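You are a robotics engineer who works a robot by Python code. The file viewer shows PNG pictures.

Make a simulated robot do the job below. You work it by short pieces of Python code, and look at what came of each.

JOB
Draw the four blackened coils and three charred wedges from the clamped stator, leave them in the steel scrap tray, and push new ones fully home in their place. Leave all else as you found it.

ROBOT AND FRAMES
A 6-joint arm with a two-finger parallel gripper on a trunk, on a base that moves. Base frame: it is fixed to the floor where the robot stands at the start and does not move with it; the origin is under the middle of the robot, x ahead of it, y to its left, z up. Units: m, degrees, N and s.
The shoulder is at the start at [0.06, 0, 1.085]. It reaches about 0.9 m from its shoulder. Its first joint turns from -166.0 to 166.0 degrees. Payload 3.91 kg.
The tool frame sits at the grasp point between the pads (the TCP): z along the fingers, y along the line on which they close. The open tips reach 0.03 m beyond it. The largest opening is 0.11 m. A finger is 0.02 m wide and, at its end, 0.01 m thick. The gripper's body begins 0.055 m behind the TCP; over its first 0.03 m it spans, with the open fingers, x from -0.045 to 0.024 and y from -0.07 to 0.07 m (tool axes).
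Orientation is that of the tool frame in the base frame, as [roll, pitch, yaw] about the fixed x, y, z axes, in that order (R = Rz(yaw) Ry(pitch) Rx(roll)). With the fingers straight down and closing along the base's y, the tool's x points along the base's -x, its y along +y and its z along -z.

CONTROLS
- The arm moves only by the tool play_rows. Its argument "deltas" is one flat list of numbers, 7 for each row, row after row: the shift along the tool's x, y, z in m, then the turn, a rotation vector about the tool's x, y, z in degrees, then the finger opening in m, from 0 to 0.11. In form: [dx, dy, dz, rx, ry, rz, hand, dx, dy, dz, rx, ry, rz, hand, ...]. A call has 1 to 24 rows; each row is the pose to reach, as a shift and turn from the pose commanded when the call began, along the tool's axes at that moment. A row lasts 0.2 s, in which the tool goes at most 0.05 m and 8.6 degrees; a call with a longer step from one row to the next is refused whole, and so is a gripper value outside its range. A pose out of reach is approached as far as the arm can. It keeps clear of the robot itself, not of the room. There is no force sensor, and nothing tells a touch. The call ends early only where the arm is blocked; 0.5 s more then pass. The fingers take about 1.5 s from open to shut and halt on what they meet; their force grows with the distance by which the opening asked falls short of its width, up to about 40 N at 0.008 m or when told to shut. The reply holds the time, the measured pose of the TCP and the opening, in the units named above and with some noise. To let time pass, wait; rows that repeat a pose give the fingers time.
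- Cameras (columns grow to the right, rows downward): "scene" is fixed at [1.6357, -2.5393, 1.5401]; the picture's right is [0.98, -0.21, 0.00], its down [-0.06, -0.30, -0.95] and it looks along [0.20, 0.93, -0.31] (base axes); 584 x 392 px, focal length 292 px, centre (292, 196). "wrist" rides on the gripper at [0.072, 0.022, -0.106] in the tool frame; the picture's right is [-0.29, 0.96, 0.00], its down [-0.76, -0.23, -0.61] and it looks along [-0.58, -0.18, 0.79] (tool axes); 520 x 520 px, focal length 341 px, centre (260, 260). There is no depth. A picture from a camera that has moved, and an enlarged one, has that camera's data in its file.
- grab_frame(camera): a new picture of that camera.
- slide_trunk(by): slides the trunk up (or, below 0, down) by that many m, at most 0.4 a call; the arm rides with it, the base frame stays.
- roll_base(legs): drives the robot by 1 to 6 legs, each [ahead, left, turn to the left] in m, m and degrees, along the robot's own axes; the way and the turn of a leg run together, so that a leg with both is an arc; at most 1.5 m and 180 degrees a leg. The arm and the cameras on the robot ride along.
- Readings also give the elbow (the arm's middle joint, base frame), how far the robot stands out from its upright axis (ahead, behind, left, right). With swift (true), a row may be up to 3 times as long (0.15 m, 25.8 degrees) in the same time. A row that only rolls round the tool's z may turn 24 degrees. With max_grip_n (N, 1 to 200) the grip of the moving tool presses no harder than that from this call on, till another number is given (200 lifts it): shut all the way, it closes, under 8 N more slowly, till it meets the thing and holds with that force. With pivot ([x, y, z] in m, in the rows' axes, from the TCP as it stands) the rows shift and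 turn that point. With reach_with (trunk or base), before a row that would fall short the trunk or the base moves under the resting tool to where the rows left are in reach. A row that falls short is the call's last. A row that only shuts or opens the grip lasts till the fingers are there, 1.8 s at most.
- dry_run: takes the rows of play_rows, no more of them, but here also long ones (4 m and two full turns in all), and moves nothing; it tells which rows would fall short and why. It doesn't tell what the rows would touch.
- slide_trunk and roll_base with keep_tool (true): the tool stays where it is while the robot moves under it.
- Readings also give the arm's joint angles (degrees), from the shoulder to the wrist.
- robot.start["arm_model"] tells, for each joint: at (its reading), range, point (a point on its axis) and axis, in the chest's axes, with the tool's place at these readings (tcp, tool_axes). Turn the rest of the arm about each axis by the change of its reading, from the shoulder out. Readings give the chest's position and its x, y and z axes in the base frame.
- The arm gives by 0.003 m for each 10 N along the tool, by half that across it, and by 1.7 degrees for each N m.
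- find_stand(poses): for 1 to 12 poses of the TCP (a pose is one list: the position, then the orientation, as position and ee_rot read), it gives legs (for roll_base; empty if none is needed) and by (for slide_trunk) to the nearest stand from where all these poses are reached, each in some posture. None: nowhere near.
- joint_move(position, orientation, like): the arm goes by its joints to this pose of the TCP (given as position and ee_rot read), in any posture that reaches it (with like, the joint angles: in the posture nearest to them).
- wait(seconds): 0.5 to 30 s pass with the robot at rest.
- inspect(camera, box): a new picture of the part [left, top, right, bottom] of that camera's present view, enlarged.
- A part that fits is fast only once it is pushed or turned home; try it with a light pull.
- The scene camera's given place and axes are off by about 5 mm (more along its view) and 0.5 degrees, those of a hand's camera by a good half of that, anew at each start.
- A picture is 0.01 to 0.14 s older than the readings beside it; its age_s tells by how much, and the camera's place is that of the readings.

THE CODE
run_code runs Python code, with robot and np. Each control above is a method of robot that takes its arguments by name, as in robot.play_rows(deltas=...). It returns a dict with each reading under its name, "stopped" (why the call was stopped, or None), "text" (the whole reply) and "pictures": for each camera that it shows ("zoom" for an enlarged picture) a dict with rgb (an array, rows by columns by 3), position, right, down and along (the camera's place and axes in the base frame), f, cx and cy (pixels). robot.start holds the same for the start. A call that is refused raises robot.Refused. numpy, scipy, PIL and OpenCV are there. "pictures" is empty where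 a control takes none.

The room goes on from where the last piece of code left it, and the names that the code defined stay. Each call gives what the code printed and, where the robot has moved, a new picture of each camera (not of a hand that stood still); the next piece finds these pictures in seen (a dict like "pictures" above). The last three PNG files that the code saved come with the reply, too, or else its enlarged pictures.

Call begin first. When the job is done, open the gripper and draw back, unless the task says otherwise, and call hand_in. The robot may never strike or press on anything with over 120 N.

Request:
begin()

```text
The code runs in /workdir/runs/start0.
t: 0.0
position: [0.3951, -0.048, 1.219]
ee_rot: [179.9, 0.0, -180.0]
width: 0.1101
joint angles: [6.9, 4.2, 0.0, 85.2, -0.3, 90.4, -6.9]
elbow: [0.0576, -0.0003, 1.4524]
trunk travel left (down, up): [-0.525, 0.065]
robot x, y, heading: [-0.0005, 0.0012, 0.0]
stands out: [0.441, 0.296, 0.296, 0.298]
chest position: [0.0042, -0.0069, 1.0864]
chest axes: [[1.0, 0.0004, -0.0037], [-0.0004, 1.0, 0.0061], [0.0037, -0.0061, 1.0]]
at 0 s; pictures: scene, wrist
```

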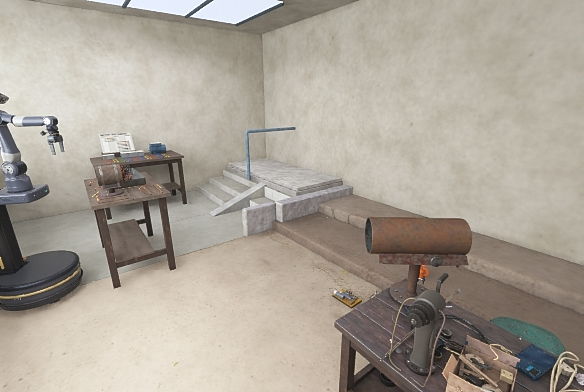

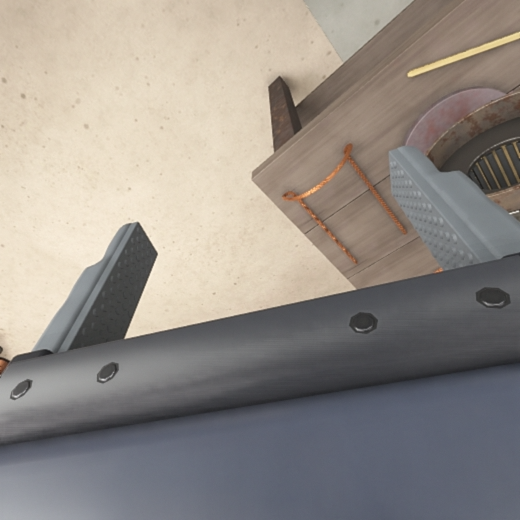

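```python
import json
s=robot.start
print({k:v for k,v in s.items() if k not in('pictures',)})
for k,p in s['pictures'].items():
    print(k,{a:b for a,b in p.items() if a!='rgb'})
r=robot.inspect(camera='scene',box=[70,120,190,220])
r=robot.inspect(camera='scene',box=[0,80,240,320])
```

```text
{'stopped': None, 'text': 't: 0.0\nposition: [0.3951, -0.048, 1.219]\nee_rot: [179.9, 0.0, -180.0]\nwidth: 0.1101\njoint angles: [6.9, 4.2, 0.0, 85.2, -0.3, 90.4, -6.9]\nelbow: [0.0576, -0.0003, 1.4524]\ntrunk travel left (down, up): [-0.525, 0.065]\nrobot x, y, heading: [-0.0005, 0.0012, 0.0]\nstands out: [0.441, 0.296, 0.296, 0.298]\nchest position: [0.0042, -0.0069, 1.0864]\nchest axes: [[1.0, 0.0004, -0.0037], [-0.0004, 1.0, 0.0061], [0.0037, -0.0061, 1.0]]', 't': 0.0, 'position': [0.3951, -0.048, 1.219], 'ee_rot': [179.9, 0.0, -180.0], 'width': 0.1101, 'joint angles': [6.9, 4.2, 0.0, 85.2, -0.3, 90.4, -6.9], 'elbow': [0.0576, -0.0003, 1.4524], 'trunk travel left (down, up)': [-0.525, 0.065], 'robot x, y, heading': [-0.0005, 0.0012, 0.0], 'stands out': [0.441, 0.296, 0.296, 0.298], 'chest position': [0.0042, -0.0069, 1.0864], 'chest axes': [[1.0, 0.0004, -0.0037], [-0.0004, 1.0, 0.0061], [0.0037, -0.0061, 1.0]], 'arm_model': {'at': [6.86, 4.24, 0.0, 85.16, -0.26, 90.4, -6.86], 'range': [[-164.0, 164.0], [-84.0, 118.0], [0.0, 0.0], [2.0, 152.0], [-164.0, 164.0], [-115.0, 115.0], [-172.0, 172.0]], 'point': [[0.0566, 0.0056, -0.1673], [0.056, 0.0066, -0.0017], [0.0637, 0.0063, 0.1073], [0.0517, 0.0092, 0.3635], [0.1589, -0.0038, 0.3351], [0.3857, -0.0311, 0.3385], [0.3861, -0.0319, 0.2685]], 'axis': [[0.0037, -0.0061, -1.0], [0.1195, 0.9928, -0.0056], [0.0, 0.0, 0.0], [0.1195, 0.9928, -0.0056], [0.9927, -0.1194, 0.0148], [0.1196, 0.9928, -0.0102], [0.0066, -0.011, -0.9999]], 'slides':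 [False, False, False, False, False, False, False], 'tcp': [0.387, -0.0334, 0.1335], 'tool_axes': [[-1.0, 0.0, -0.0066], [0.0, 0.9999, -0.011], [0.0066, -0.011, -0.9999]]}}
scene {'position': array([ 1.6357, -2.5393,  1.5401]), 'right': array([ 0.9776, -0.2103,  0.    ]), 'down': array([-0.0644, -0.2995, -0.9519]), 'along': array([ 0.2002,  0.9306, -0.3064]), 'f': 292.3, 'cx': 292.0, 'cy': 196.0, 'age_s': 0.086}
wrist {'position': array([ 0.3246, -0.0274,  1.3267]), 'right': array([2.913e-01, 9.567e-01, 6.000e-04]), 'down': array([ 0.7602, -0.232 ,  0.6069]), 'along': array([ 0.5807, -0.1762, -0.7949]), 'f': 340.9, 'cx': 260.0, 'cy': 260.0, 'age_s': 0.039}
at 0 s; pictures: 002_zoom.png, 003_zoom.png
```

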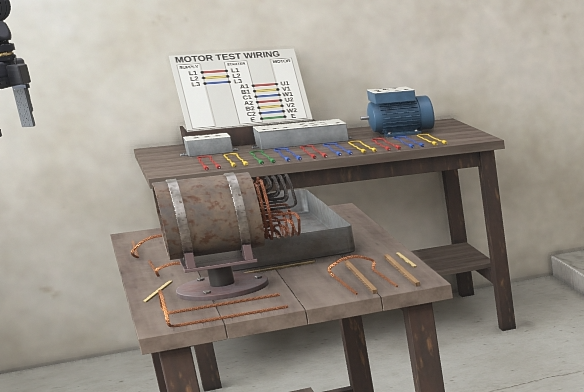

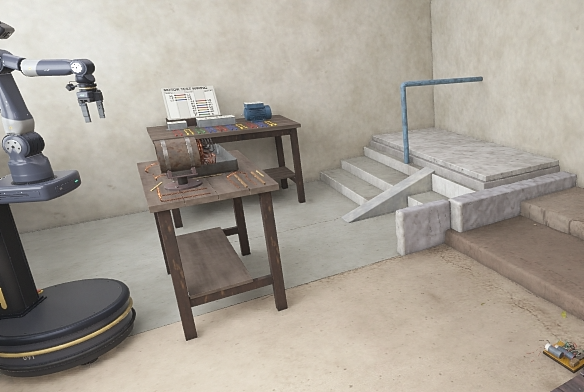

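```python
r=robot.inspect(camera='scene',box=[85,145,175,210])
r=robot.inspect(camera='scene',box=[95,150,145,195])
print({a:b for a,b in r['pictures']['zoom'].items() if a!='rgb'})
```

```text
{'position': array([ 1.6357, -2.5393,  1.5401]), 'right': array([ 0.9776, -0.2103,  0.    ]), 'down': array([-0.0644, -0.2995, -0.9519]), 'along': array([ 0.2002,  0.9306, -0.3064]), 'f': 2546.3, 'cx': 1790.3, 'cy': 400.7, 'age_s': 0.086}
at 0 s; pictures: 004_zoom.png, 005_zoom.png
```

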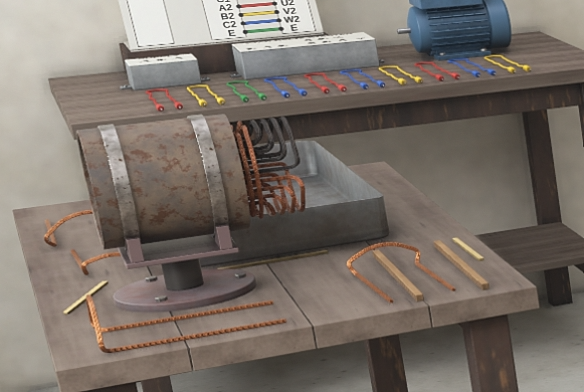

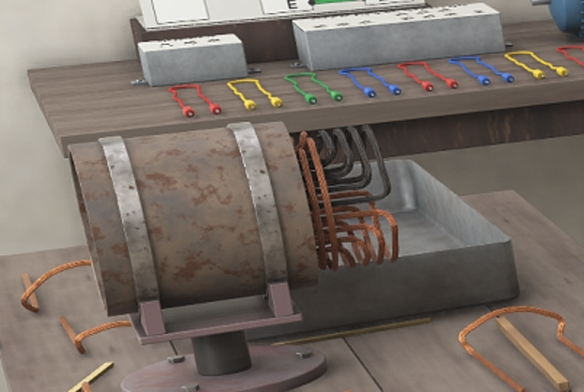

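```python
import numpy as np, cv2
from scipy.spatial.transform import Rotation as Rot
from PIL import Image, ImageDraw
np.set_printoptions(precision=4,suppress=True,linewidth=160)
def ray(p,u,v):
    d=np.array(p['along'])+np.array(p['right'])*(u-p['cx'])/p['f']+np.array(p['down'])*(v-p['cy'])/p['f']
    return np.array(p['position'],float),d/np.linalg.norm(d)
def proj(p,X):
    X=np.array(X,float)-np.array(p['position'])
    z=X@np.array(p['along'])
    return np.stack([p['cx']+p['f']*(X@np.array(p['right']))/z,p['cy']+p['f']*(X@np.array(p['down']))/z],-1)
def tri(obs):
    A=np.zeros((3,3));b=np.zeros(3)
    rs=[ray(*o) for o in obs]
    for o,d in rs:
        M=np.eye(3)-np.outer(d,d);A+=M;b+=M@o
    X=np.linalg.solve(A,b)
    return X,[float(np.linalg.norm((np.eye(3)-np.outer(d,d))@(X-o))) for o,d in rs]
def onz(p,u,v,z):
    o,d=ray(p,u,v);return o+d*(z-o[2])/d[2]
S0=robot.start['pictures']['scene'];W0=robot.start['pictures']['wrist']
print(tri([(S0,93,206),(W0,252,175)]))
z1=robot.inspect(camera='scene',box=[85,145,175,210])['pictures']['zoom']
for uv in [(57,371),(537,290),(385,162),(13,209)]:
    print(uv,[onz(z1,*uv,z) for z in (0.78,0.8,0.85)])
print(tri([(z1,57,371),(W0,252,175)]))
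for uv in [(115,287),(174,269)]: print(onz(S0,*uv,0))
```

```text
(array([ 0.5601, -0.1086,  0.7626]), [0.006663325117152341, 0.006663325117152248])
(57, 371) [array([ 0.5774, -0.1641,  0.78  ]), array([ 0.6053, -0.2266,  0.8   ]), array([ 0.6749, -0.3829,  0.85  ])]
(537, 290) [array([1.1106, 0.0744, 0.78  ]), array([1.1244, 0.0056, 0.8   ]), array([ 1.159 , -0.1663,  0.85  ])]
(385, 162) [array([0.6856, 1.0006, 0.78  ]), array([0.7106, 0.9075, 0.8   ]), array([0.7731, 0.6746, 0.85  ])]
(13, 209) [array([0.1563, 0.755 , 0.78  ]), array([0.1952, 0.6683, 0.8   ]), array([0.2925, 0.4516, 0.85  ])]
(array([ 0.5537, -0.1112,  0.763 ]), [0.00015271718826233486, 0.00015271718826252365])
[ 0.5834 -0.0744  0.    ]
[1.0398 0.1232 0.    ]
at 0 s; pictures: 006_zoom.png
```

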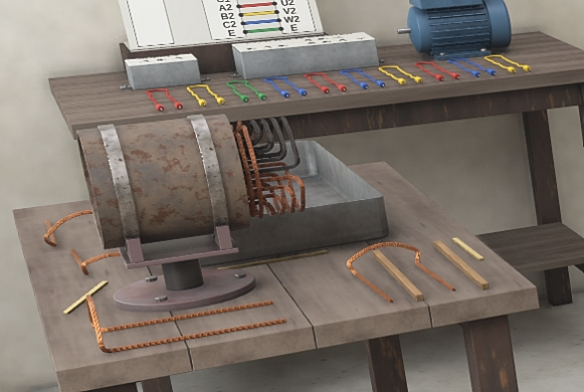

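```python
ZT=0.763
for n,uv in dict(c1=(57,371),c2=(537,290),c3=(385,162),c4=(13,209),ped=(185,293),trayA=(388,236),trayB=(250,258),coilA=(100,348),coilA2=(285,321),coilB=(350,262),w1=(420,297),w2=(485,287),w3=(470,248)).items():
    print(n,onz(z1,*uv,ZT))
z3=robot.inspect(camera='scene',box=[120,130,330,290])['pictures']['zoom']
for n,uv in dict(b2leg1=(185,204),b2leg2=(173,196),ramp=(211,215),step=(244,236),step2=(281,231),stepL=(196,188),junk=(333,298)).items():
    print(n,onz(S0,*uv,0))
```

```text
c1 [ 0.5538 -0.111   0.763 ]
c2 [1.0989 0.1329 0.763 ]
c3 [0.6643 1.0798 0.763 ]
c4 [0.1232 0.8287 0.763 ]
ped [0.5933 0.2264 0.763 ]
trayA [0.8063 0.5021 0.763 ]
trayB [0.6266 0.4083 0.763 ]
coilA [ 0.5713 -0.022   0.763 ]
coilA2 [0.7784 0.0517 0.763 ]
coilB [0.7869 0.3509 0.763 ]
w1 [0.9373 0.1323 0.763 ]
w2 [1.0203 0.1652 0.763 ]
w3 [0.9535 0.3967 0.763 ]
b2leg1 [0.8972 2.0904 0.    ]
b2leg2 [0.6415 2.5686 0.    ]
ramp [1.3225 1.5147 0.    ]
step [1.7445 0.7201 0.    ]
step2 [2.2061 0.7676 0.    ]
stepL [0.9814 2.9975 0.    ]
junk [ 2.3951 -0.6181  0.    ]
at 0 s; pictures: 007_zoom.png
```

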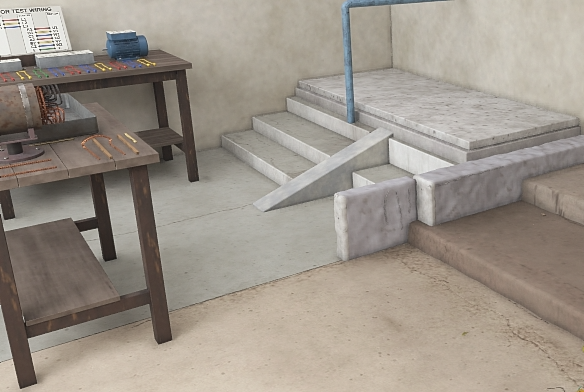

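```python
class St: pass
G=St(); G.last=robot.start; G.hand=0.11
def Rof(e): return Rot.from_euler('xyz',e,degrees=True).as_matrix()
def eul(R): return Rot.from_matrix(R).as_euler('xyz',degrees=True)
def sync(r=None):
    r=r or G.last
    G.p=np.array(r['position'],float);G.R=Rof(r['ee_rot'])
sync()
def brief(r):
    print('t',r['t'],'pos',r['position'],'rot',r['ee_rot'],'w',r['width'],'J',r['joint angles'],'stop',r['stopped'])
def mkrows(way,step=0.04,astep=7.5,p0=None,R0=None,h0=None):
    p=G.p if p0 is None else p0;R=G.R if R0 is None else R0;h=G.hand if h0 is None else h0
    out=[]
    for w in way:
        p1=np.array(w[0],float) if w[0] is not None else p
        R1=w[1] if len(w)>1 and w[1] is not None else R
        h1=w[2] if len(w)>2 and w[2] is not None else h
        rv=Rot.from_matrix(R.T@R1).as_rotvec()
        n=max(1,int(np.ceil(np.linalg.norm(p1-p)/step-1e-9)),int(np.ceil(np.degrees(np.linalg.norm(rv))/astep-1e-9)))
        for i in range(1,n+1):
            s=i/n
            out.append((p+(p1-p)*s,R@Rot.from_rotvec(rv*s).as_matrix(),h1))
        p,R,h=p1,R1,h1
    return out
def flat(rows,p0,R0):
    d=[]
    for p,R,h in rows:
        d+=list(R0.T@(p-p0))+list(np.degrees(Rot.from_matrix(R0.T@R).as_rotvec()))+[h]
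    return [float(x) for x in d]
def play(rows,quiet=False,**kw):
    r=None
    while rows:
        ch,rows=rows[:24],rows[24:]
        r=robot.play_rows(deltas=flat(ch,G.p,G.R),**kw)
        G.last=r;G.hand=ch[-1][2]
        if r['stopped']:
            print('STOPPED',r['text']);sync(r);return r
        G.p,G.R=ch[-1][0],ch[-1][1]
    if not quiet:
        brief(r);print('  err mm',(np.array(r['position'])-G.p)*1000,'deg',np.degrees(Rot.from_matrix(Rof(r['ee_rot'])@G.R.T).as_rotvec()))
    return r
def go(p=None,R=None,h=None,step=0.04,astep=7.5,**kw):
    return play(mkrows([(p,R,h)],step,astep),**kw)
def dry(way):
    rows=mkrows(way,step=10,astep=170)
    r=robot.dry_run(deltas=flat(rows,G.p,G.R));print(r['text']);return r
def Rzx(z,xh):
    z=np.array(z,float);z/=np.linalg.norm(z);x=np.array(xh,float);x=x-z*(x@z);x/=np.linalg.norm(x)
    return np.stack([x,np.cross(z,x),z],1)
PICS={}
def snap(name,cam='wrist',save=True):
    p=robot.grab_frame(camera=cam)['pictures'][cam];PICS[name]=p
    if save: Image.fromarray(np.uint8(p['rgb'])).save(name+'.png')
    return p
def zoom(name,box,cam='wrist'):
    p=robot.inspect(camera=cam,box=[int(b) for b in box])['pictures']['zoom'];PICS[name]=p;return p
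U=np.array([0.909,0.417,0]);U/=np.linalg.norm(U);V=np.array([-U[1],U[0],0]);Z=np.array([0,0,1.])
Rd=Rzx(-Z,-U)
dry([([0.45,0.2,1.3],Rd)])
r=go([0.45,0.2,1.3],Rd)
print(r['text'])
```

```text
every row is in reach
t 2.5 pos [0.4481, 0.1999, 1.2974] rot [180.0, 0.0, -155.6] w 0.1101 J [-28.7, 21.7, 0.0, 51.7, -0.5, 106.8, 4.2] stop None
  err mm [-1.9 -0.1 -2.6] deg [ 0.      0.     -0.2431]
t: 2.5
position: [0.4481, 0.1999, 1.2974]
ee_rot: [180.0, 0.0, -155.6]
width: 0.1101
joint angles: [-28.7, 21.7, 0.0, 51.7, -0.5, 106.8, 4.2]
elbow: [0.152, 0.0506, 1.4337]
joints allow a turn about the tool's z of: [170.0, -170.0]
trunk travel left (down, up): [-0.525, 0.065]
robot x, y, heading: [-0.0004, 0.0011, 0.0]
stands out: [0.501, 0.296, 0.296, 0.297]
chest position: [0.0043, -0.0066, 1.0864]
chest axes: [[1.0, 0.0006, -0.0037], [-0.0006, 1.0, 0.0057], [0.0037, -0.0057, 1.0]]
at 2 s; pictures: scene, wrist
```

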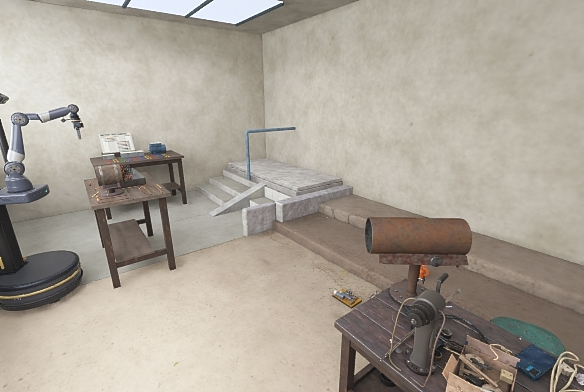

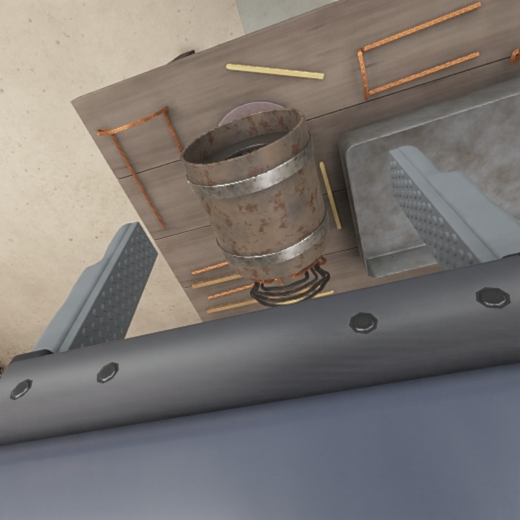

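```python
PICS['a0']=seen['wrist']
go([0.68,0.22,1.28],Rd); snap('a1')
go([0.52,0.52,1.28],Rd); snap('a2')
go([0.33,0.58,1.28],Rd); snap('a3')
```

```text
t 3.5 pos [0.557, 0.2101, 1.2889] rot [-179.9, 0.1, -155.5] w 0.1101 J [-24.2, 41.9, 0.0, 22.9, -0.6, 115.1, -0.5] stop None
  err mm [-123.    -9.9    8.9] deg [-0.0494 -0.1325 -0.1432]
t 4.9 pos [0.4843, 0.3433, 1.2864] rot [180.0, 0.4, -155.5] w 0.1101 J [-40.0, 43.7, 0.0, 20.3, -0.5, 115.6, 15.3] stop None
  err mm [ -35.7 -176.7    6.4] deg [ 0.1663 -0.3638 -0.1431]
t 6.3 pos [0.2941, 0.4013, 1.2859] rot [-180.0, 0.5, -155.6] w 0.1101 J [-61.0, 26.7, 0.0, 47.2, -0.7, 105.8, 36.5] stop None
  err mm [ -35.9 -178.7    5.9] deg [ 0.2075 -0.4549 -0.2431]
at 6 s; pictures: scene, wrist, a1.png, a2.png, a3.png
```

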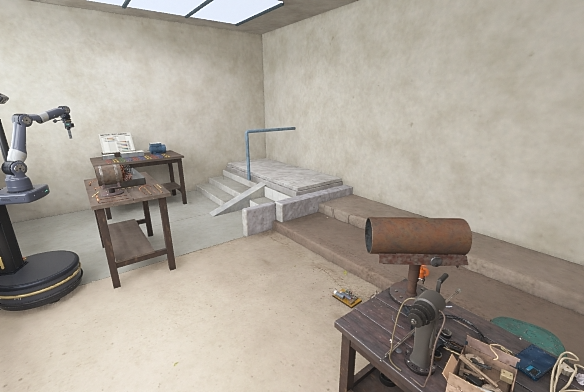

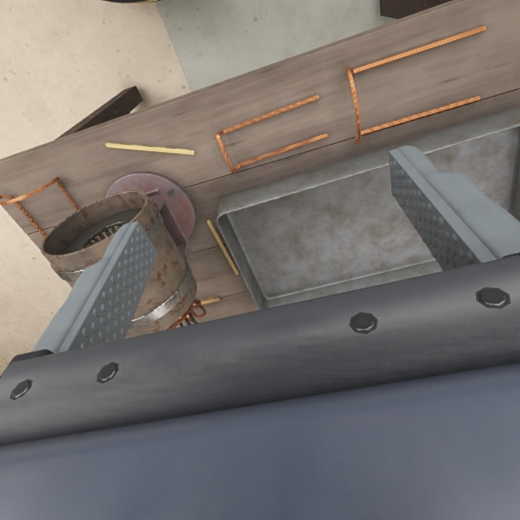

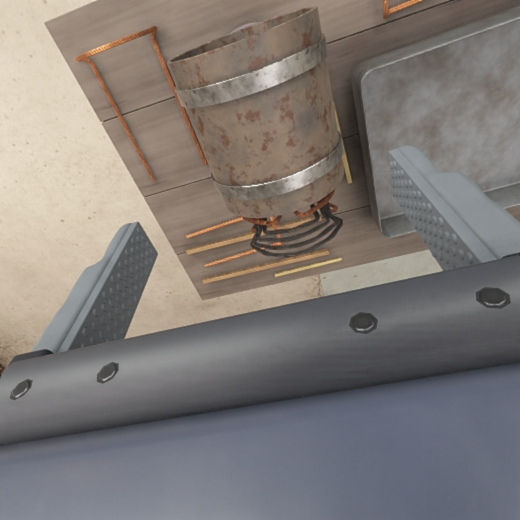

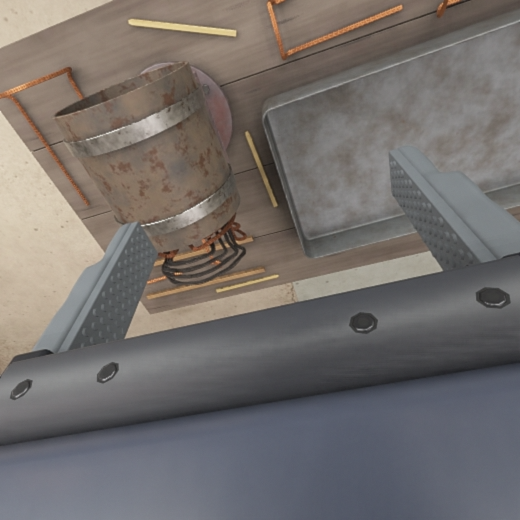

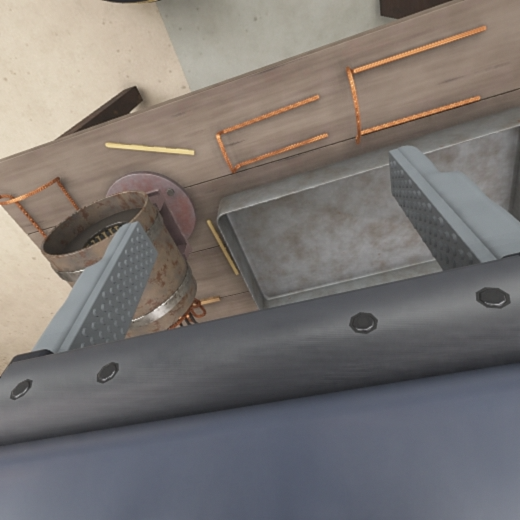

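```python
sync()
class Short(Exception): pass
def play(rows,quiet=False,check=True,**kw):
    r=None
    while rows:
        ch,rows=rows[:24],rows[24:]
        d=flat(ch,G.p,G.R)
        if check and 'pivot' not in kw:
            t=robot.dry_run(deltas=d)['text']
            if not t.startswith('every row is in reach'): raise Short(t)
        r=robot.play_rows(deltas=d,**kw)
        G.last=r;G.hand=ch[-1][2]
        if r['stopped']:
            print('STOPPED',r['text']);sync(r);raise Short('stopped')
        G.p,G.R=ch[-1][0],ch[-1][1]
        if np.linalg.norm(np.array(r['position'])-G.p)>0.015:
            print('FAR OFF',r['text']);sync(r);raise Short('far')
    if not quiet:
        brief(r);print('  err mm',(np.array(r['position'])-G.p)*1000,'deg',np.degrees(Rot.from_matrix(Rof(r['ee_rot'])@G.R.T).as_rotvec()))
    return r
O=np.array([0.593,0.226,0])
def W(u,v,z=0): return O+U*u+V*v+Z*z
def uvz(p): p=np.array(p)-O; return np.array([p@U,p@V,p@Z])
def base(): return np.array(G.last['robot x, y, heading'],float)
def drive(pts,heading=None,turn_first=False,**kw):
    b=base();h=np.radians(b[2]);cur=b[:2].copy();legs=[]
    def turn():
        nonlocal h
        d=(heading-np.degrees(h)+180)%360-180
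        legs.append([0,0,float(d)]);h+=np.radians(d)
    if heading is not None and turn_first: turn()
    for q in pts:
        d=np.array(q[:2])-cur;cur=np.array(q[:2])
        legs.append([float(d[0]*np.cos(h)+d[1]*np.sin(h)),float(-d[0]*np.sin(h)+d[1]*np.cos(h)),0.])
    if heading is not None and not turn_first: turn()
    r=robot.roll_base(legs=legs,**kw);G.last=r;sync(r);brief(r);print(' base',r['robot x, y, heading'],uvz(list(base()[:2])+[0]));return r
AM=robot.start['arm_model']
def fk(q,full=False):
    T=np.eye(4);pts=[]
    for i in range(7):
        a=np.array(AM['axis'][i]);pt=np.array(AM['point'][i])
        pts.append(T[:3,:3]@pt+T[:3,3])
        if np.linalg.norm(a)<0.5: continue
        R=Rot.from_rotvec(a/np.linalg.norm(a)*np.radians(q[i]-AM['at'][i])).as_matrix()
        M=np.eye(4);M[:3,:3]=R;M[:3,3]=pt-R@pt;T=T@M
    p=T[:3,:3]@np.array(AM['tcp'])+T[:3,3];R=T[:3,:3]@np.array(AM['tool_axes']).T
    return (p,R,pts) if full else (p,R)
def fkw(r):
    p,R=fk(r['joint angles']);C=np.array(r['chest axes']).T
    return C@p+np.array(r['chest position']),C@R
p,R=fkw(G.last);print(p,eul(R),G.last['position'],G.last['ee_rot'])
go([0.38,0.0,1.28],Rzx(-Z,[-1,0,0]))
hU=np.degrees(np.arctan2(U[1],U[0]))
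drive([W(-0.63,-0.76),W(0.1,-0.76)],None)
drive([W(0.45,-0.76)],hU+90,turn_first=True)
```

```text
[0.2879 0.4092 1.2823] [-179.5953    0.6391 -155.6655] [0.2941, 0.4013, 1.2859] [-180.0, 0.5, -155.6]
t 9.0 pos [0.3827, 0.0019, 1.2809] rot [180.0, -0.1, -179.4] w 0.1101 J [-2.1, 1.9, 0.0, 77.1, -0.3, 100.9, 1.5] stop None
  err mm [2.7 1.9 0.9] deg [-0.0005  0.1     0.6   ]
t 16.8 pos [1.3699, -0.4007, 1.2795] rot [179.9, 0.3, -179.1] w 0.1101 J [-0.7, 2.3, 0.0, 76.7, 0.1, 100.7, 0.6] stop None
 base [0.9868, -0.4057, 0.7] [ 0.0945 -0.7384  0.    ]
t 24.2 pos [1.1604, 0.0663, 1.2788] rot [179.9, 0.3, -64.8] w 0.1101 J [-0.7, 2.3, 0.0, 76.7, 0.1, 100.7, 0.6] stop None
 base [1.3267, -0.2747, 115.1] [ 0.4581 -0.761   0.    ]
at 24 s; pictures: scene, wrist
```

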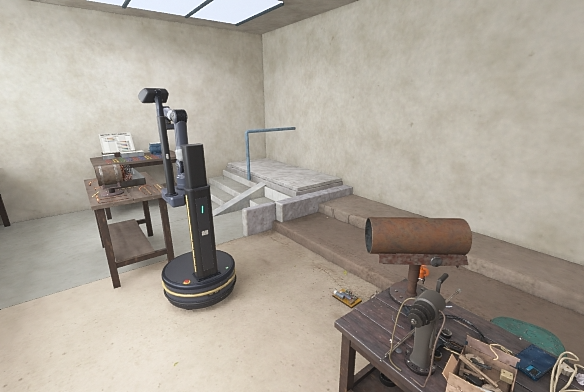

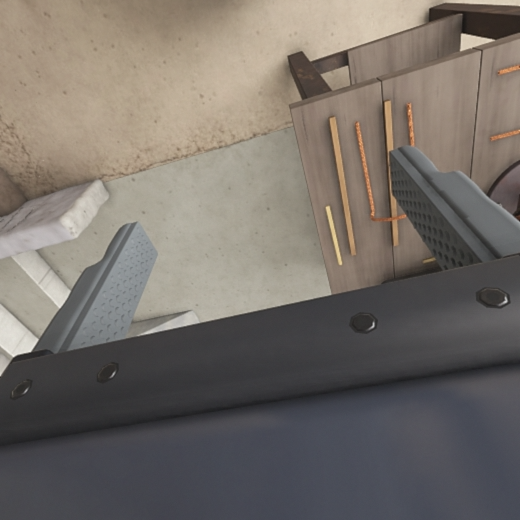

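```python
import time
PICS['b0']=seen['wrist']
# curb corner
print('curb',uvz(onz(PICS['b0'],100,180,0.25)),uvz(onz(PICS['b0'],110,198,0.25)))
print('corner',uvz(onz(PICS['b0'],289,104,ZT)))
X,e=tri([(PICS['a1'],300,256),(PICS['a0'],293,304),(PICS['a2'],208,283)]);print('coil apex',uvz(X),e)
X,e=tri([(PICS['a1'],170,62),(PICS['a0'],182,155),(PICS['a2'],55,115)]);print('rear left',uvz(X),e)
X,e=tri([(PICS['a1'],318,8),(PICS['a0'],304,112),(PICS['a2'],188,63)]);print('rear right',uvz(X),e)
for uv in [(362,70),(378,248)]: print('tray',uvz(onz(PICS['a1'],*uv,ZT+0.06)))
r=drive([W(0.80,-0.76),W(0.80,-0.42)],hU+135)
Rh=Rzx(-U,Z)
print(robot.find_stand(poses=[list(W(0.36,0,1.0))+list(eul(Rh))])['text'])
```

```text
curb [ 1.1145 -0.1205  0.25  ] [ 1.1186 -0.0479  0.25  ]
corner [ 0.4195 -0.3018  0.763 ]
coil apex [ 0.1976 -0.0096  0.9871] [0.0009055150860255935, 0.00016861913393710108, 0.0009980548630245348]
rear left [-0.0878 -0.0878  0.9669] [0.001256624443226435, 0.0017556334717600045, 0.0013198125382387614]
rear right [-0.087   0.0786  0.9427] [0.002658705939075119, 0.0010709761123540947, 0.001610854801137784]
tray [0.0143 0.1422 0.823 ]
tray [0.3503 0.135  0.823 ]
t 30.2 pos [1.1298, 0.3009, 1.2785] rot [179.8, 0.3, -19.6] w 0.1101 J [-0.7, 2.3, 0.0, 76.7, 0.1, 100.7, 0.6] stop None
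 base [1.4912, 0.1741, 160.2] [ 0.7948 -0.4217  0.    ]
solution.py:74: UserWarning: Gimbal lock detected. Setting third angle to zero since it is not possible to uniquely determine all angles.
legs: []
by: 0.0
at 30 s; pictures: scene, wrist
```

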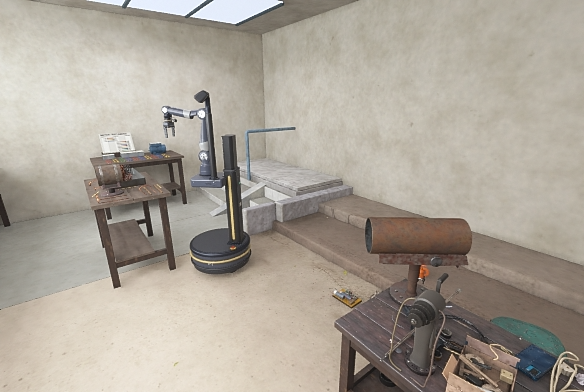

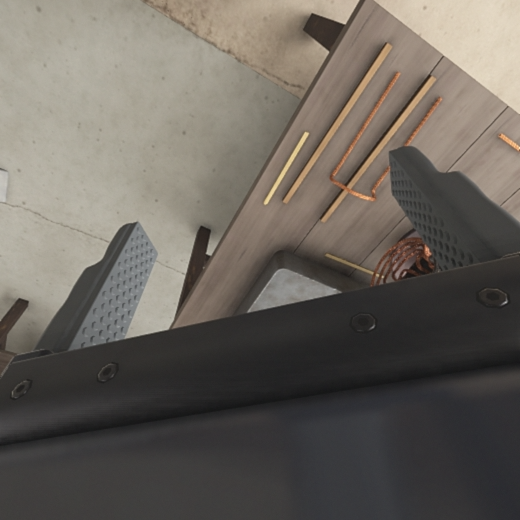

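```python
import warnings;warnings.filterwarnings('ignore')
from scipy.optimize import least_squares
PICS['b1']=seen['wrist']
IDX=[0,1,3,4,5,6]
LO=np.array([AM['range'][i][0] for i in IDX]);HI=np.array([AM['range'][i][1] for i in IDX])
def q7(x): q=np.zeros(7);q[IDX]=x;return q
def chest(stand=None):
    if stand is None: return np.array(G.last['chest position']),np.array(G.last['chest axes']).T
    u,v,hd,z=stand
    return W(u,v,z),Rot.from_euler('z',hU+hd,degrees=True).as_matrix()
def ik1(p,R,x0,stand=None):
    c,C=chest(stand);pc=C.T@(np.array(p)-c);Rc=C.T@R
    def f(x):
        pp,RR=fk(q7(x));return np.r_[(pp-pc)*10,Rot.from_matrix(RR@Rc.T).as_rotvec()]
    s=least_squares(f,np.clip(x0,LO+.01,HI-.01),bounds=(LO,HI),x_scale=50,max_nfev=60)
    return s.x,np.linalg.norm(s.fun)
def ikall(p,R,stand=None):
    c,C=chest(stand);pc=C.T@(np.array(p)-0.205*R[:,2]-c);a=-np.degrees(np.arctan2(pc[1],pc[0]-0.056))
    out=[]
    for j4,j5 in [(0,60),(0,-60),(90,60),(-90,60),(90,-60),(-90,-60),(150,60),(-150,60),(150,-60),(-150,-60)]:
        for j6 in (-110,0,110):
            x,e=ik1(p,R,np.array([a,40,80,j4,j5,j6]),stand)
            if e<0.01 and not any(np.abs(x-o).max()<3 for o in out): out.append(x)
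    return out
Rh=Rzx(-U,Z)
def Rt(pitch,roll=0,yaw=0):
    # fingers toward -U, pitched down by pitch; camera on top; roll about tool z
    a=np.radians(pitch);R=Rzx(-U*np.cos(a)-Z*np.sin(a),Z*np.cos(a)-U*np.sin(a))
    return Rot.from_euler('z',yaw,degrees=True).as_matrix()@R@Rot.from_euler('z',roll,degrees=True).as_matrix()
for u,z,pi in [(0.36,1.0,0),(0.2,0.98,0),(0.45,0.98,0),(0.2,0.98,45),(0.45,0.98,45),(0.2,0.98,90)]:
    print(u,z,pi,[np.round(x) for x in ikall(W(u,0,z),Rt(pi))])
```

```text
0.36 1.0 0 [array([  20.,   57.,   94.,  -67.,  -78., -153.]), array([ 20.,  57.,  94., 113.,  78.,  27.])]
0.2 0.98 0 [array([   4.,   67.,   73.,  -55.,  -65., -148.]), array([  4.,  67.,  73., 125.,  65.,  33.])]
0.45 0.98 0 [array([  32.,   59.,   99.,  -77.,  -85., -158.]), array([ 32.,  59.,  99., 103.,  85.,  22.])]
0.2 0.98 45 [array([  -1.,   55.,   64., -126.,  -38.,  -81.]), array([-1., 55., 64., 54., 38., 99.])]
0.45 0.98 45 [array([  24.,   39.,   97., -114.,  -46., -117.]), array([24., 39., 97., 66., 46., 63.])]
0.2 0.98 90 [array([ -9.,  72.,  20.,   0.,  88., 145.])]
at 30 s; pictures: none, as the robot has not moved
```

```python
def jmove(p,R,like=None):
    kw={}
    if like is not None: kw['like']=[float(a) for a in (q7(like) if len(like)==6 else like)]
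    # avoid gimbal trouble
    e=eul(R);assert np.allclose(Rof(e),R,atol=1e-3)
    r=robot.joint_move(position=[float(a) for a in p],orientation=[float(a) for a in e],**kw);G.last=r;brief(r)
    if r['stopped'] or np.linalg.norm(np.array(r['position'])-p)>0.01: sync(r);print(r['text']);raise Short('jm')
    G.p=np.array(p,float);G.R=R;return r
sol=ikall(W(0.42,0,1.15),Rt(15));print([np.round(x) for x in sol])
x=[s for s in sol if s[3]>0 and s[4]>0][0]
jmove(W(0.42,0,1.15),Rt(15),x)
snap('c0')
go(W(0.36,-0.02,0.99),Rt(-5))
```

```text
[array([  27.,   29.,   96.,  -92.,  -66., -121.]), array([27., 29., 96., 88., 66., 59.])]
t 33.4 pos [0.9749, 0.4011, 1.1494] rot [180.0, -74.9, -155.4] w 0.1101 J [25.9, 27.7, 0.0, 97.5, 88.5, 65.3, 57.8] stop None
t 34.9 pos [0.9288, 0.3572, 0.9896] rot [0.3, -84.9, 24.4] w 0.1101 J [17.8, 59.9, 0.0, 97.3, 117.8, 84.3, 20.1] stop None
  err mm [ 0.2485 -0.7288 -0.4   ] deg [-0.0175  0.1019  0.0557]
at 35 s; pictures: scene, wrist, c0.png
```

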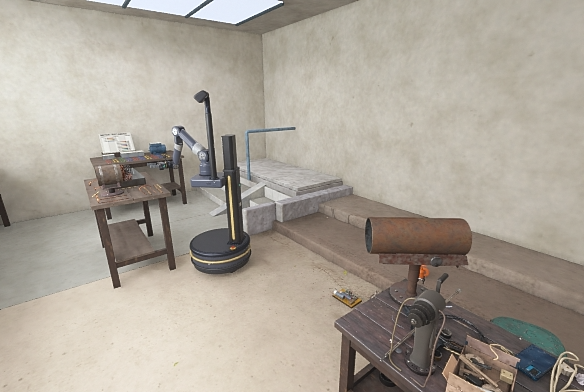

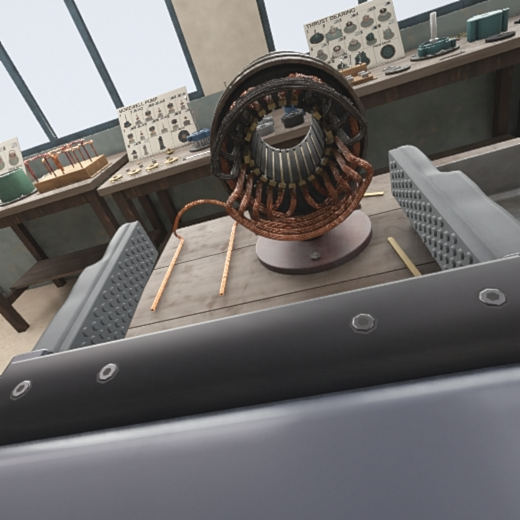

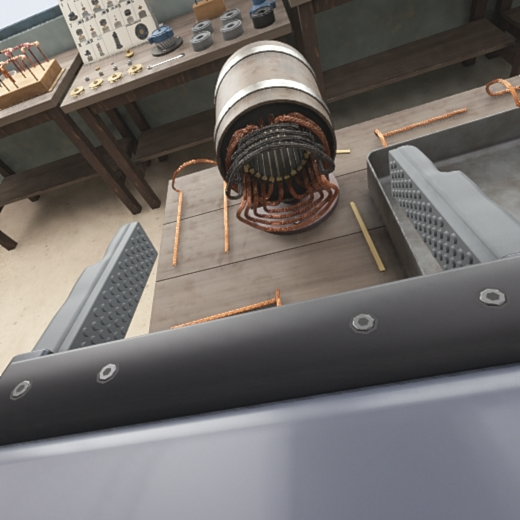

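```python
PICS['c1']=seen['wrist']
zoom('c1z',[195,45,395,245])
zoom('c1zz',[240,90,340,190])
```

```text
at 35 s; pictures: 031_zoom.png, 032_zoom.png
```

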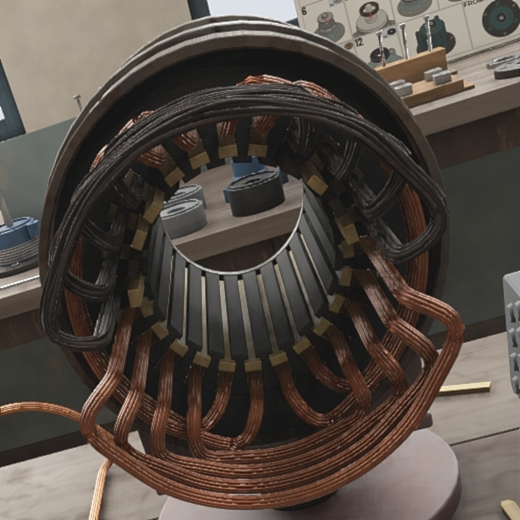

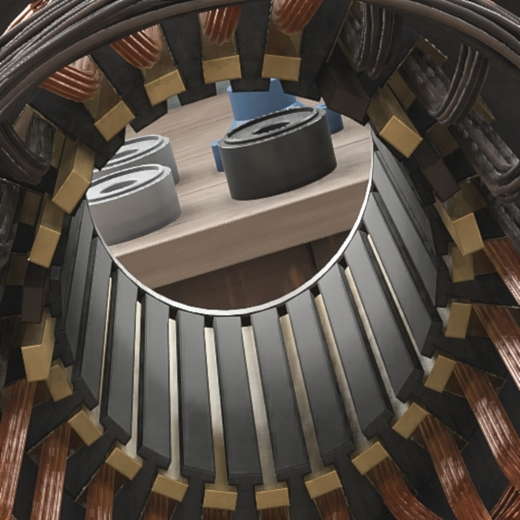

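```python
def level(p,name=None,size=800,center=None,f=None,up=Z):
    # re-render picture as upright virtual camera
    h,w=p['rgb'].shape[:2]
    o,d=ray(p,w/2,h/2)
    if center is not None: d=np.array(center)-o;d/=np.linalg.norm(d)
    rt=np.cross(d,up);rt/=np.linalg.norm(rt);dn=np.cross(d,rt)
    f=f or p['f']*size/w*0.95
    K=np.array([[p['f'],0,p['cx']-.5],[0,p['f'],p['cy']-.5],[0,0,1]]);Rs=np.stack([p['right'],p['down'],p['along']])
    K2=np.array([[f,0,size/2-.5],[0,f,size/2-.5],[0,0,1]]);R2=np.stack([rt,dn,d])
    Hm=K2@R2@np.linalg.inv(Rs)@np.linalg.inv(K)
    im=cv2.warpPerspective(np.uint8(p['rgb']),Hm,(size,size),flags=cv2.INTER_CUBIC)
    q=dict(rgb=im,position=o,right=rt,down=dn,along=d,f=f,cx=size/2,cy=size/2)
    if name: PICS[name]=q;save(name,im)
    return q
def save(name,im,gamma=1.0):
    im=np.uint8(255*(np.asarray(im)/255.)**gamma);Image.fromarray(im).save(name+'.png')
def zat(name,P,half,show=True,gamma=0.7,size=800):
    # zoom on world point P, half-width in source px
    p=robot.grab_frame(camera='wrist')['pictures']['wrist'];c=proj(p,P)
    c=np.clip(c,half,520-half)
    z=zoom(name,[c[0]-half,c[1]-half,c[0]+half,c[1]+half]);z['tcp']=(np.array(G.last['position']),Rof(G.last['ee_rot']));z['cmd']=(G.p.copy(),G.R.copy())
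    if show:
        q=level(z,None,size);PICS[name+'L']=q;save(name+'L',q['rgb'],gamma)
    return z
Cf=W(0.10,-0.005,0.95)
go(W(0.27,-0.02,0.94),Rt(-6)); zat('d0',Cf,110)
go(W(0.27,-0.08,0.965),Rt(0,0,-20)); zat('d1',Cf,120)
go(W(0.27,0.05,0.965),Rt(0,0,20)); zat('d2',Cf,120)
```

```text
t 36.2 pos [0.8455, 0.3213, 0.9401] rot [1.1, -84.0, 23.5] w 0.1101 J [7.7, 70.8, 0.0, 83.1, 127.0, 80.0, 20.6] stop None
  err mm [-1.2484  0.898   0.1   ] deg [ 0.105   0.0469 -0.0491]
t 37.3 pos [0.8717, 0.2664, 0.9636] rot [-175.5, -89.9, -179.9] w 0.1101 J [-6.2, 59.6, 0.0, 103.5, 161.0, 73.9, 5.4] stop None
  err mm [-0.0663  0.5334 -1.4   ] deg [ 0.0002 -0.1    -0.0431]
t 38.9 pos [0.8191, 0.3852, 0.9656] rot [-172.2, -90.0, -142.8] w 0.1101 J [15.5, 74.6, 0.0, 56.5, 96.5, 82.4, 48.5] stop None
  err mm [1.5391 1.1734 0.6   ] deg [ 0.     -0.      0.3569]
at 39 s; pictures: scene, wrist, d0L.png, d1L.png, d2L.png
```

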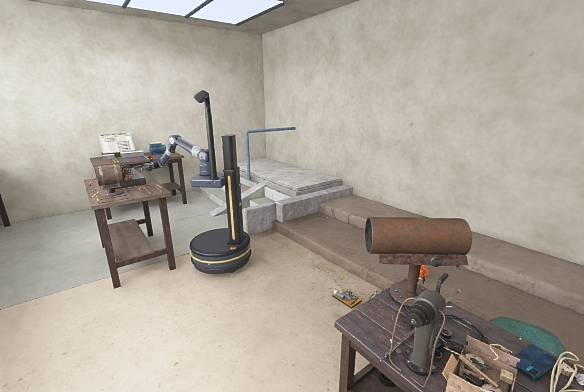

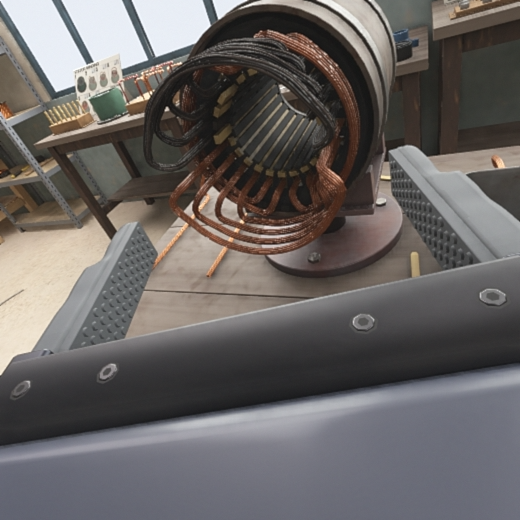

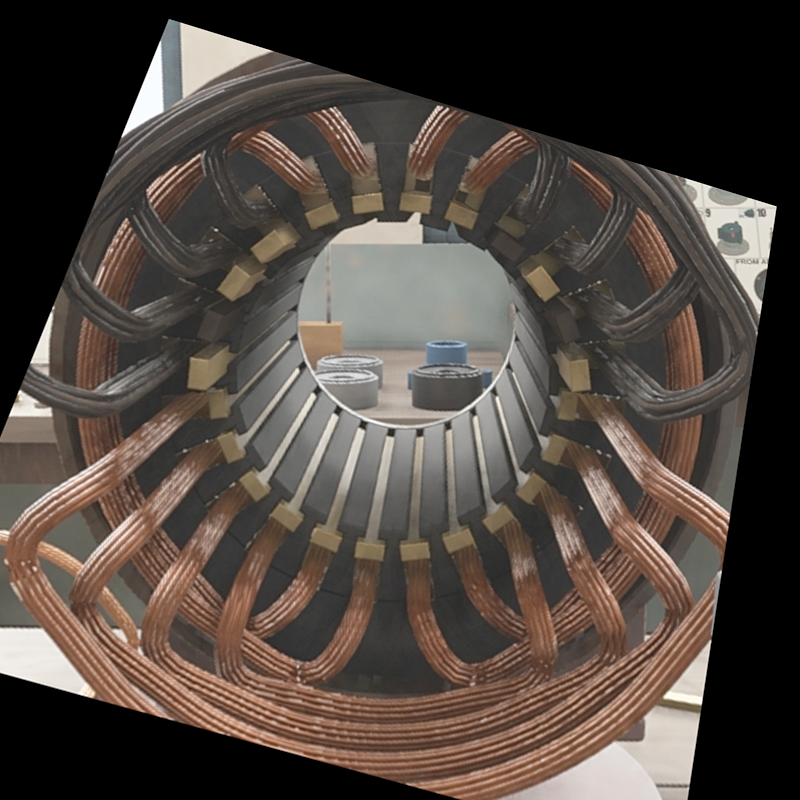

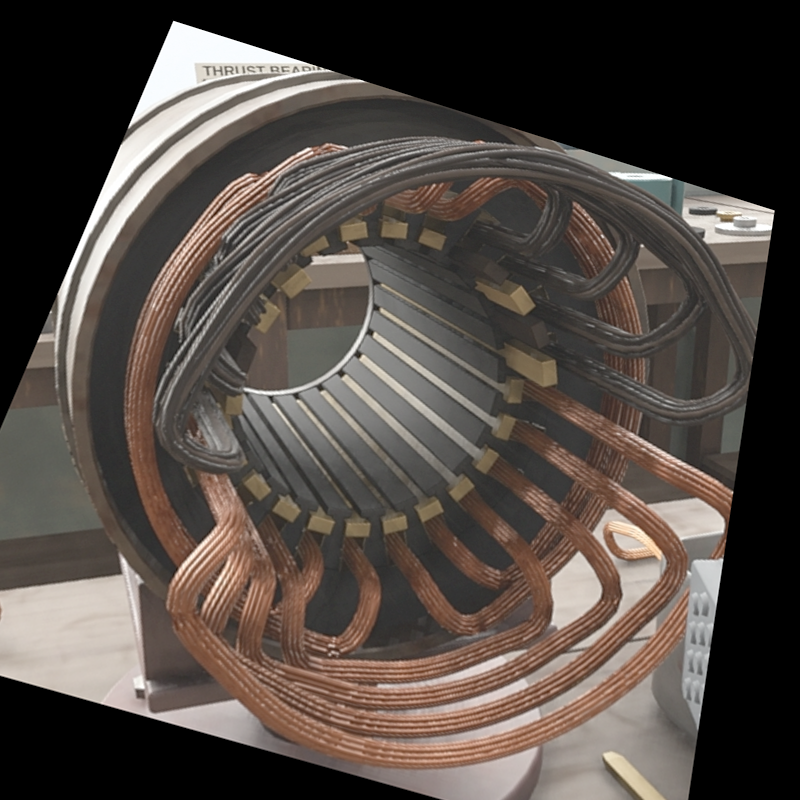

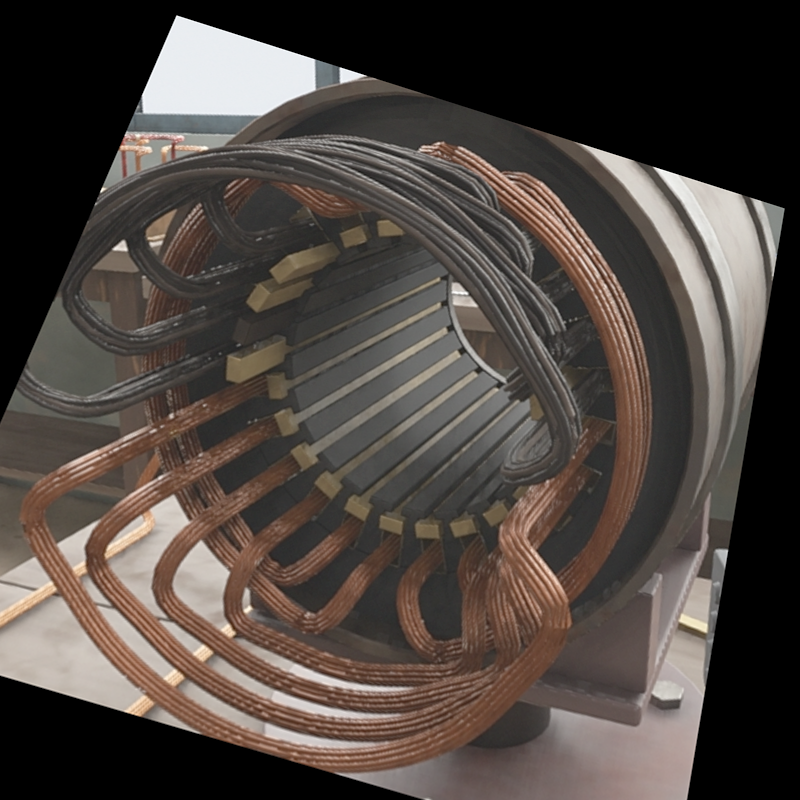

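```python
OBS={'d0L':{0:(416,201),1:(461,215),23:(367,203),22:(321,214),6:(571,410),7:(557,451),8:(533,488),9:(499,520),10:(459,542),11:(415,551),12:(370,551),13:(326,541),14:(286,519),15:(253,486),16:(229,448),17:(218,405),2:(507,246),3:(541,282),4:(565,325),5:(577,375),18:(199,375),19:(210,326),20:(234,284),21:(268,247)},
'd1L':{0:(395,229),1:(432,240),23:(356,231),6:(514,392),7:(505,430),8:(487,462),9:(462,489),10:(430,511),11:(395,523),12:(358,529),13:(321,526),14:(287,510),15:(256,487),3:(523,301),4:(539,335),5:(548,373),2:(499,275),21:(295,283),20:(265,318)},
'd2L':{17:(278,387),16:(285,424),15:(302,458),14:(325,487),13:(357,510),12:(392,524),11:(428,529),10:(462,527),9:(494,515),22:(353,238),18:(236,369),19:(241,331),20:(259,298),21:(283,270)}}
LONG=[2,3,4,5,18,19,20,21]
for k in range(24):
    o=[(PICS[n],*OBS[n][k]) for n in OBS if k in OBS[n]]
    if len(o)>1:
        X,e=tri(o);print(k,uvz(X),np.round(np.array(e)*1000,1))
B0=np.stack([U,V,Z],1)
def th(k): return np.radians(7.5+15*k)
def sp(k,a,r,t=0):
    T=th(k);return np.array([a,r*np.sin(T)+t*np.cos(T),r*np.cos(T)-t*np.sin(T)])
def adj(p,x):
    R=Rot.from_rotvec(x[3:6]).as_matrix();q=dict(p)
    q['position']=np.array(p['position'])+x[:3]
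    for k in('right','down','along'): q[k]=R@np.array(p[k])
    return q
def f(x):
    c=W(*x[:3]);R=B0@Rot.from_rotvec(x[3:6]).as_matrix();res=[]
    for i,n in enumerate(OBS):
        d=x[9+6*i:15+6*i];p=adj(PICS[n],d)
        for k,uv in OBS[n].items():
            P=sp(k,x[7],x[8]) if k in LONG else sp(k,0,x[6])
            res+=list((proj(p,c+R@P)-uv)/1.5)
        res+=list(d[:3]/0.002)+list(d[3:]/0.006)
    return np.array(res)
s=least_squares(f,np.r_[0.1,0,0.95,0,0,0,0.04,0.02,0.04,np.zeros(18)],x_scale=0.001)
print(s.x[:3],np.degrees(s.x[3:6]),s.x[6:9],s.x[9:].reshape(-1,6),np.sqrt(np.mean(s.fun**2)))
ps=np.array([robot.grab_frame(camera='wrist')['pictures']['wrist']['position'] for i in range(8)]);print(ps.std(0))
print(robot.grab_frame(camera='wrist')['text'])
```

```text
0 [ 0.0867 -0.0021  0.9973] [0.7 0.7]
1 [0.0869 0.009  0.9938] [0.7 0.7]
2 [0.1126 0.0189 0.9874] [0.8 0.8]
3 [0.1108 0.027  0.9794] [0.6 0.6]
4 [0.1096 0.0328 0.9693] [0.7 0.7]
5 [0.1096 0.0359 0.9578] [0.5 0.5]
6 [0.0823 0.038  0.9445] [0.3 0.3]
7 [0.0851 0.0342 0.9339] [0.8 0.8]
8 [0.0855 0.0282 0.9242] [0.8 0.8]
9 [0.0881 0.0193 0.9164] [0.8 0.4 0.7]
10 [0.087  0.0091 0.9102] [0.7 0.4 0.4]
11 [ 0.0862 -0.002   0.9074] [0.6 0.2 0.4]
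12 [ 0.0862 -0.0138  0.9071] [0.8 0.3 0.5]
13 [ 0.0865 -0.0253  0.9098] [0.8 0.4 0.5]
14 [ 0.0873 -0.0356  0.9162] [0.6 0.2 0.6]
15 [ 0.0859 -0.0441  0.9241] [0.9 0.3 0.7]
16 [ 0.0867 -0.0495  0.9346] [0.7 0.7]
17 [ 0.0853 -0.0524  0.9457] [0.6 0.6]
18 [ 0.1088 -0.0523  0.9572] [0.5 0.5]
19 [ 0.1106 -0.049   0.969 ] [0.6 0.6]
20 [ 0.1081 -0.0441  0.9784] [0.8 0.3 0.6]
21 [ 0.1085 -0.036   0.9869] [0.8 0.3 0.7]
22 [ 0.0887 -0.0248  0.9938] [1.1 1.1]
23 [ 0.0881 -0.014   0.9971] [0.4 0.4]
[ 0.0885 -0.0085  0.9521] [ 0.0818  0.5624 -0.8034] [0.0449 0.0223 0.0444] [[-0.0007 -0.0008 -0.0006 -0.0006 -0.0018  0.0008]
 [-0.0006 -0.      0.0002  0.0012 -0.0008 -0.001 ]
 [ 0.0013  0.0008  0.0004 -0.0005  0.0022  0.0021]] 0.6833116223570794
[0. 0. 0.]
taken
at 39 s; pictures: none, as the robot has not moved
```

```python
go(W(0.28,0,1.06),Rt(30))
go(W(0.20,-0.02,1.075),Rt(62)); zat('e0',W(0.14,-0.008,0.99),130)
go(W(0.24,-0.02,1.06),Rt(25)); zat('e1',W(0.14,-0.008,0.99),130)
go(W(0.28,0.03,1.02),Rt(15,0,30))
dry([(W(0.22,0.11,1.02),Rt(15,0,60))])
```

```text
t 40.4 pos [0.8466, 0.3445, 1.0612] rot [-179.9, -59.9, -155.8] w 0.1101 J [7.6, 41.4, 0.0, 82.8, 80.5, 43.6, 70.6] stop None
  err mm [-0.8984  1.7499  1.2   ] deg [-0.0043 -0.1118 -0.3565]
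t 42.4 pos [0.7834, 0.2902, 1.074] rot [179.8, -28.0, -155.3] w 0.1101 J [-6.4, 48.7, 0.0, 51.8, 19.7, 58.3, 134.7] stop None
  err mm [ 0.2762 -1.0145 -1.    ] deg [ 0.1605  0.0737 -0.037 ]
t 44.0 pos [0.8187, 0.3078, 1.0586] rot [180.0, -64.8, -155.5] w 0.1101 J [3.2, 43.7, 0.0, 82.3, 91.5, 41.8, 63.2] stop None
  err mm [-0.7807 -0.093  -1.4   ] deg [ 0.0832 -0.1819 -0.1431]
t 45.5 pos [0.8344, 0.3696, 1.0192] rot [179.9, -74.8, -125.2] w 0.1101 J [14.9, 64.1, 0.0, 56.3, 77.2, 81.9, 60.5] stop None
  err mm [-0.5894 -0.4178 -0.8   ] deg [ 0.1783 -0.0942  0.0604]
would fall short: row 1 (row 1: joint 3 at its end (1 is at the shoulder); short by 0.047 m and 14.0 degrees; no clear posture reaches the last pose from here; it does with the base 0.2 m ahead and 0.0 to the left; with reach_with the robot looks for a place from which the rows are in reach)
at 46 s; pictures: scene, wrist, e0L.png, e1L.png
```

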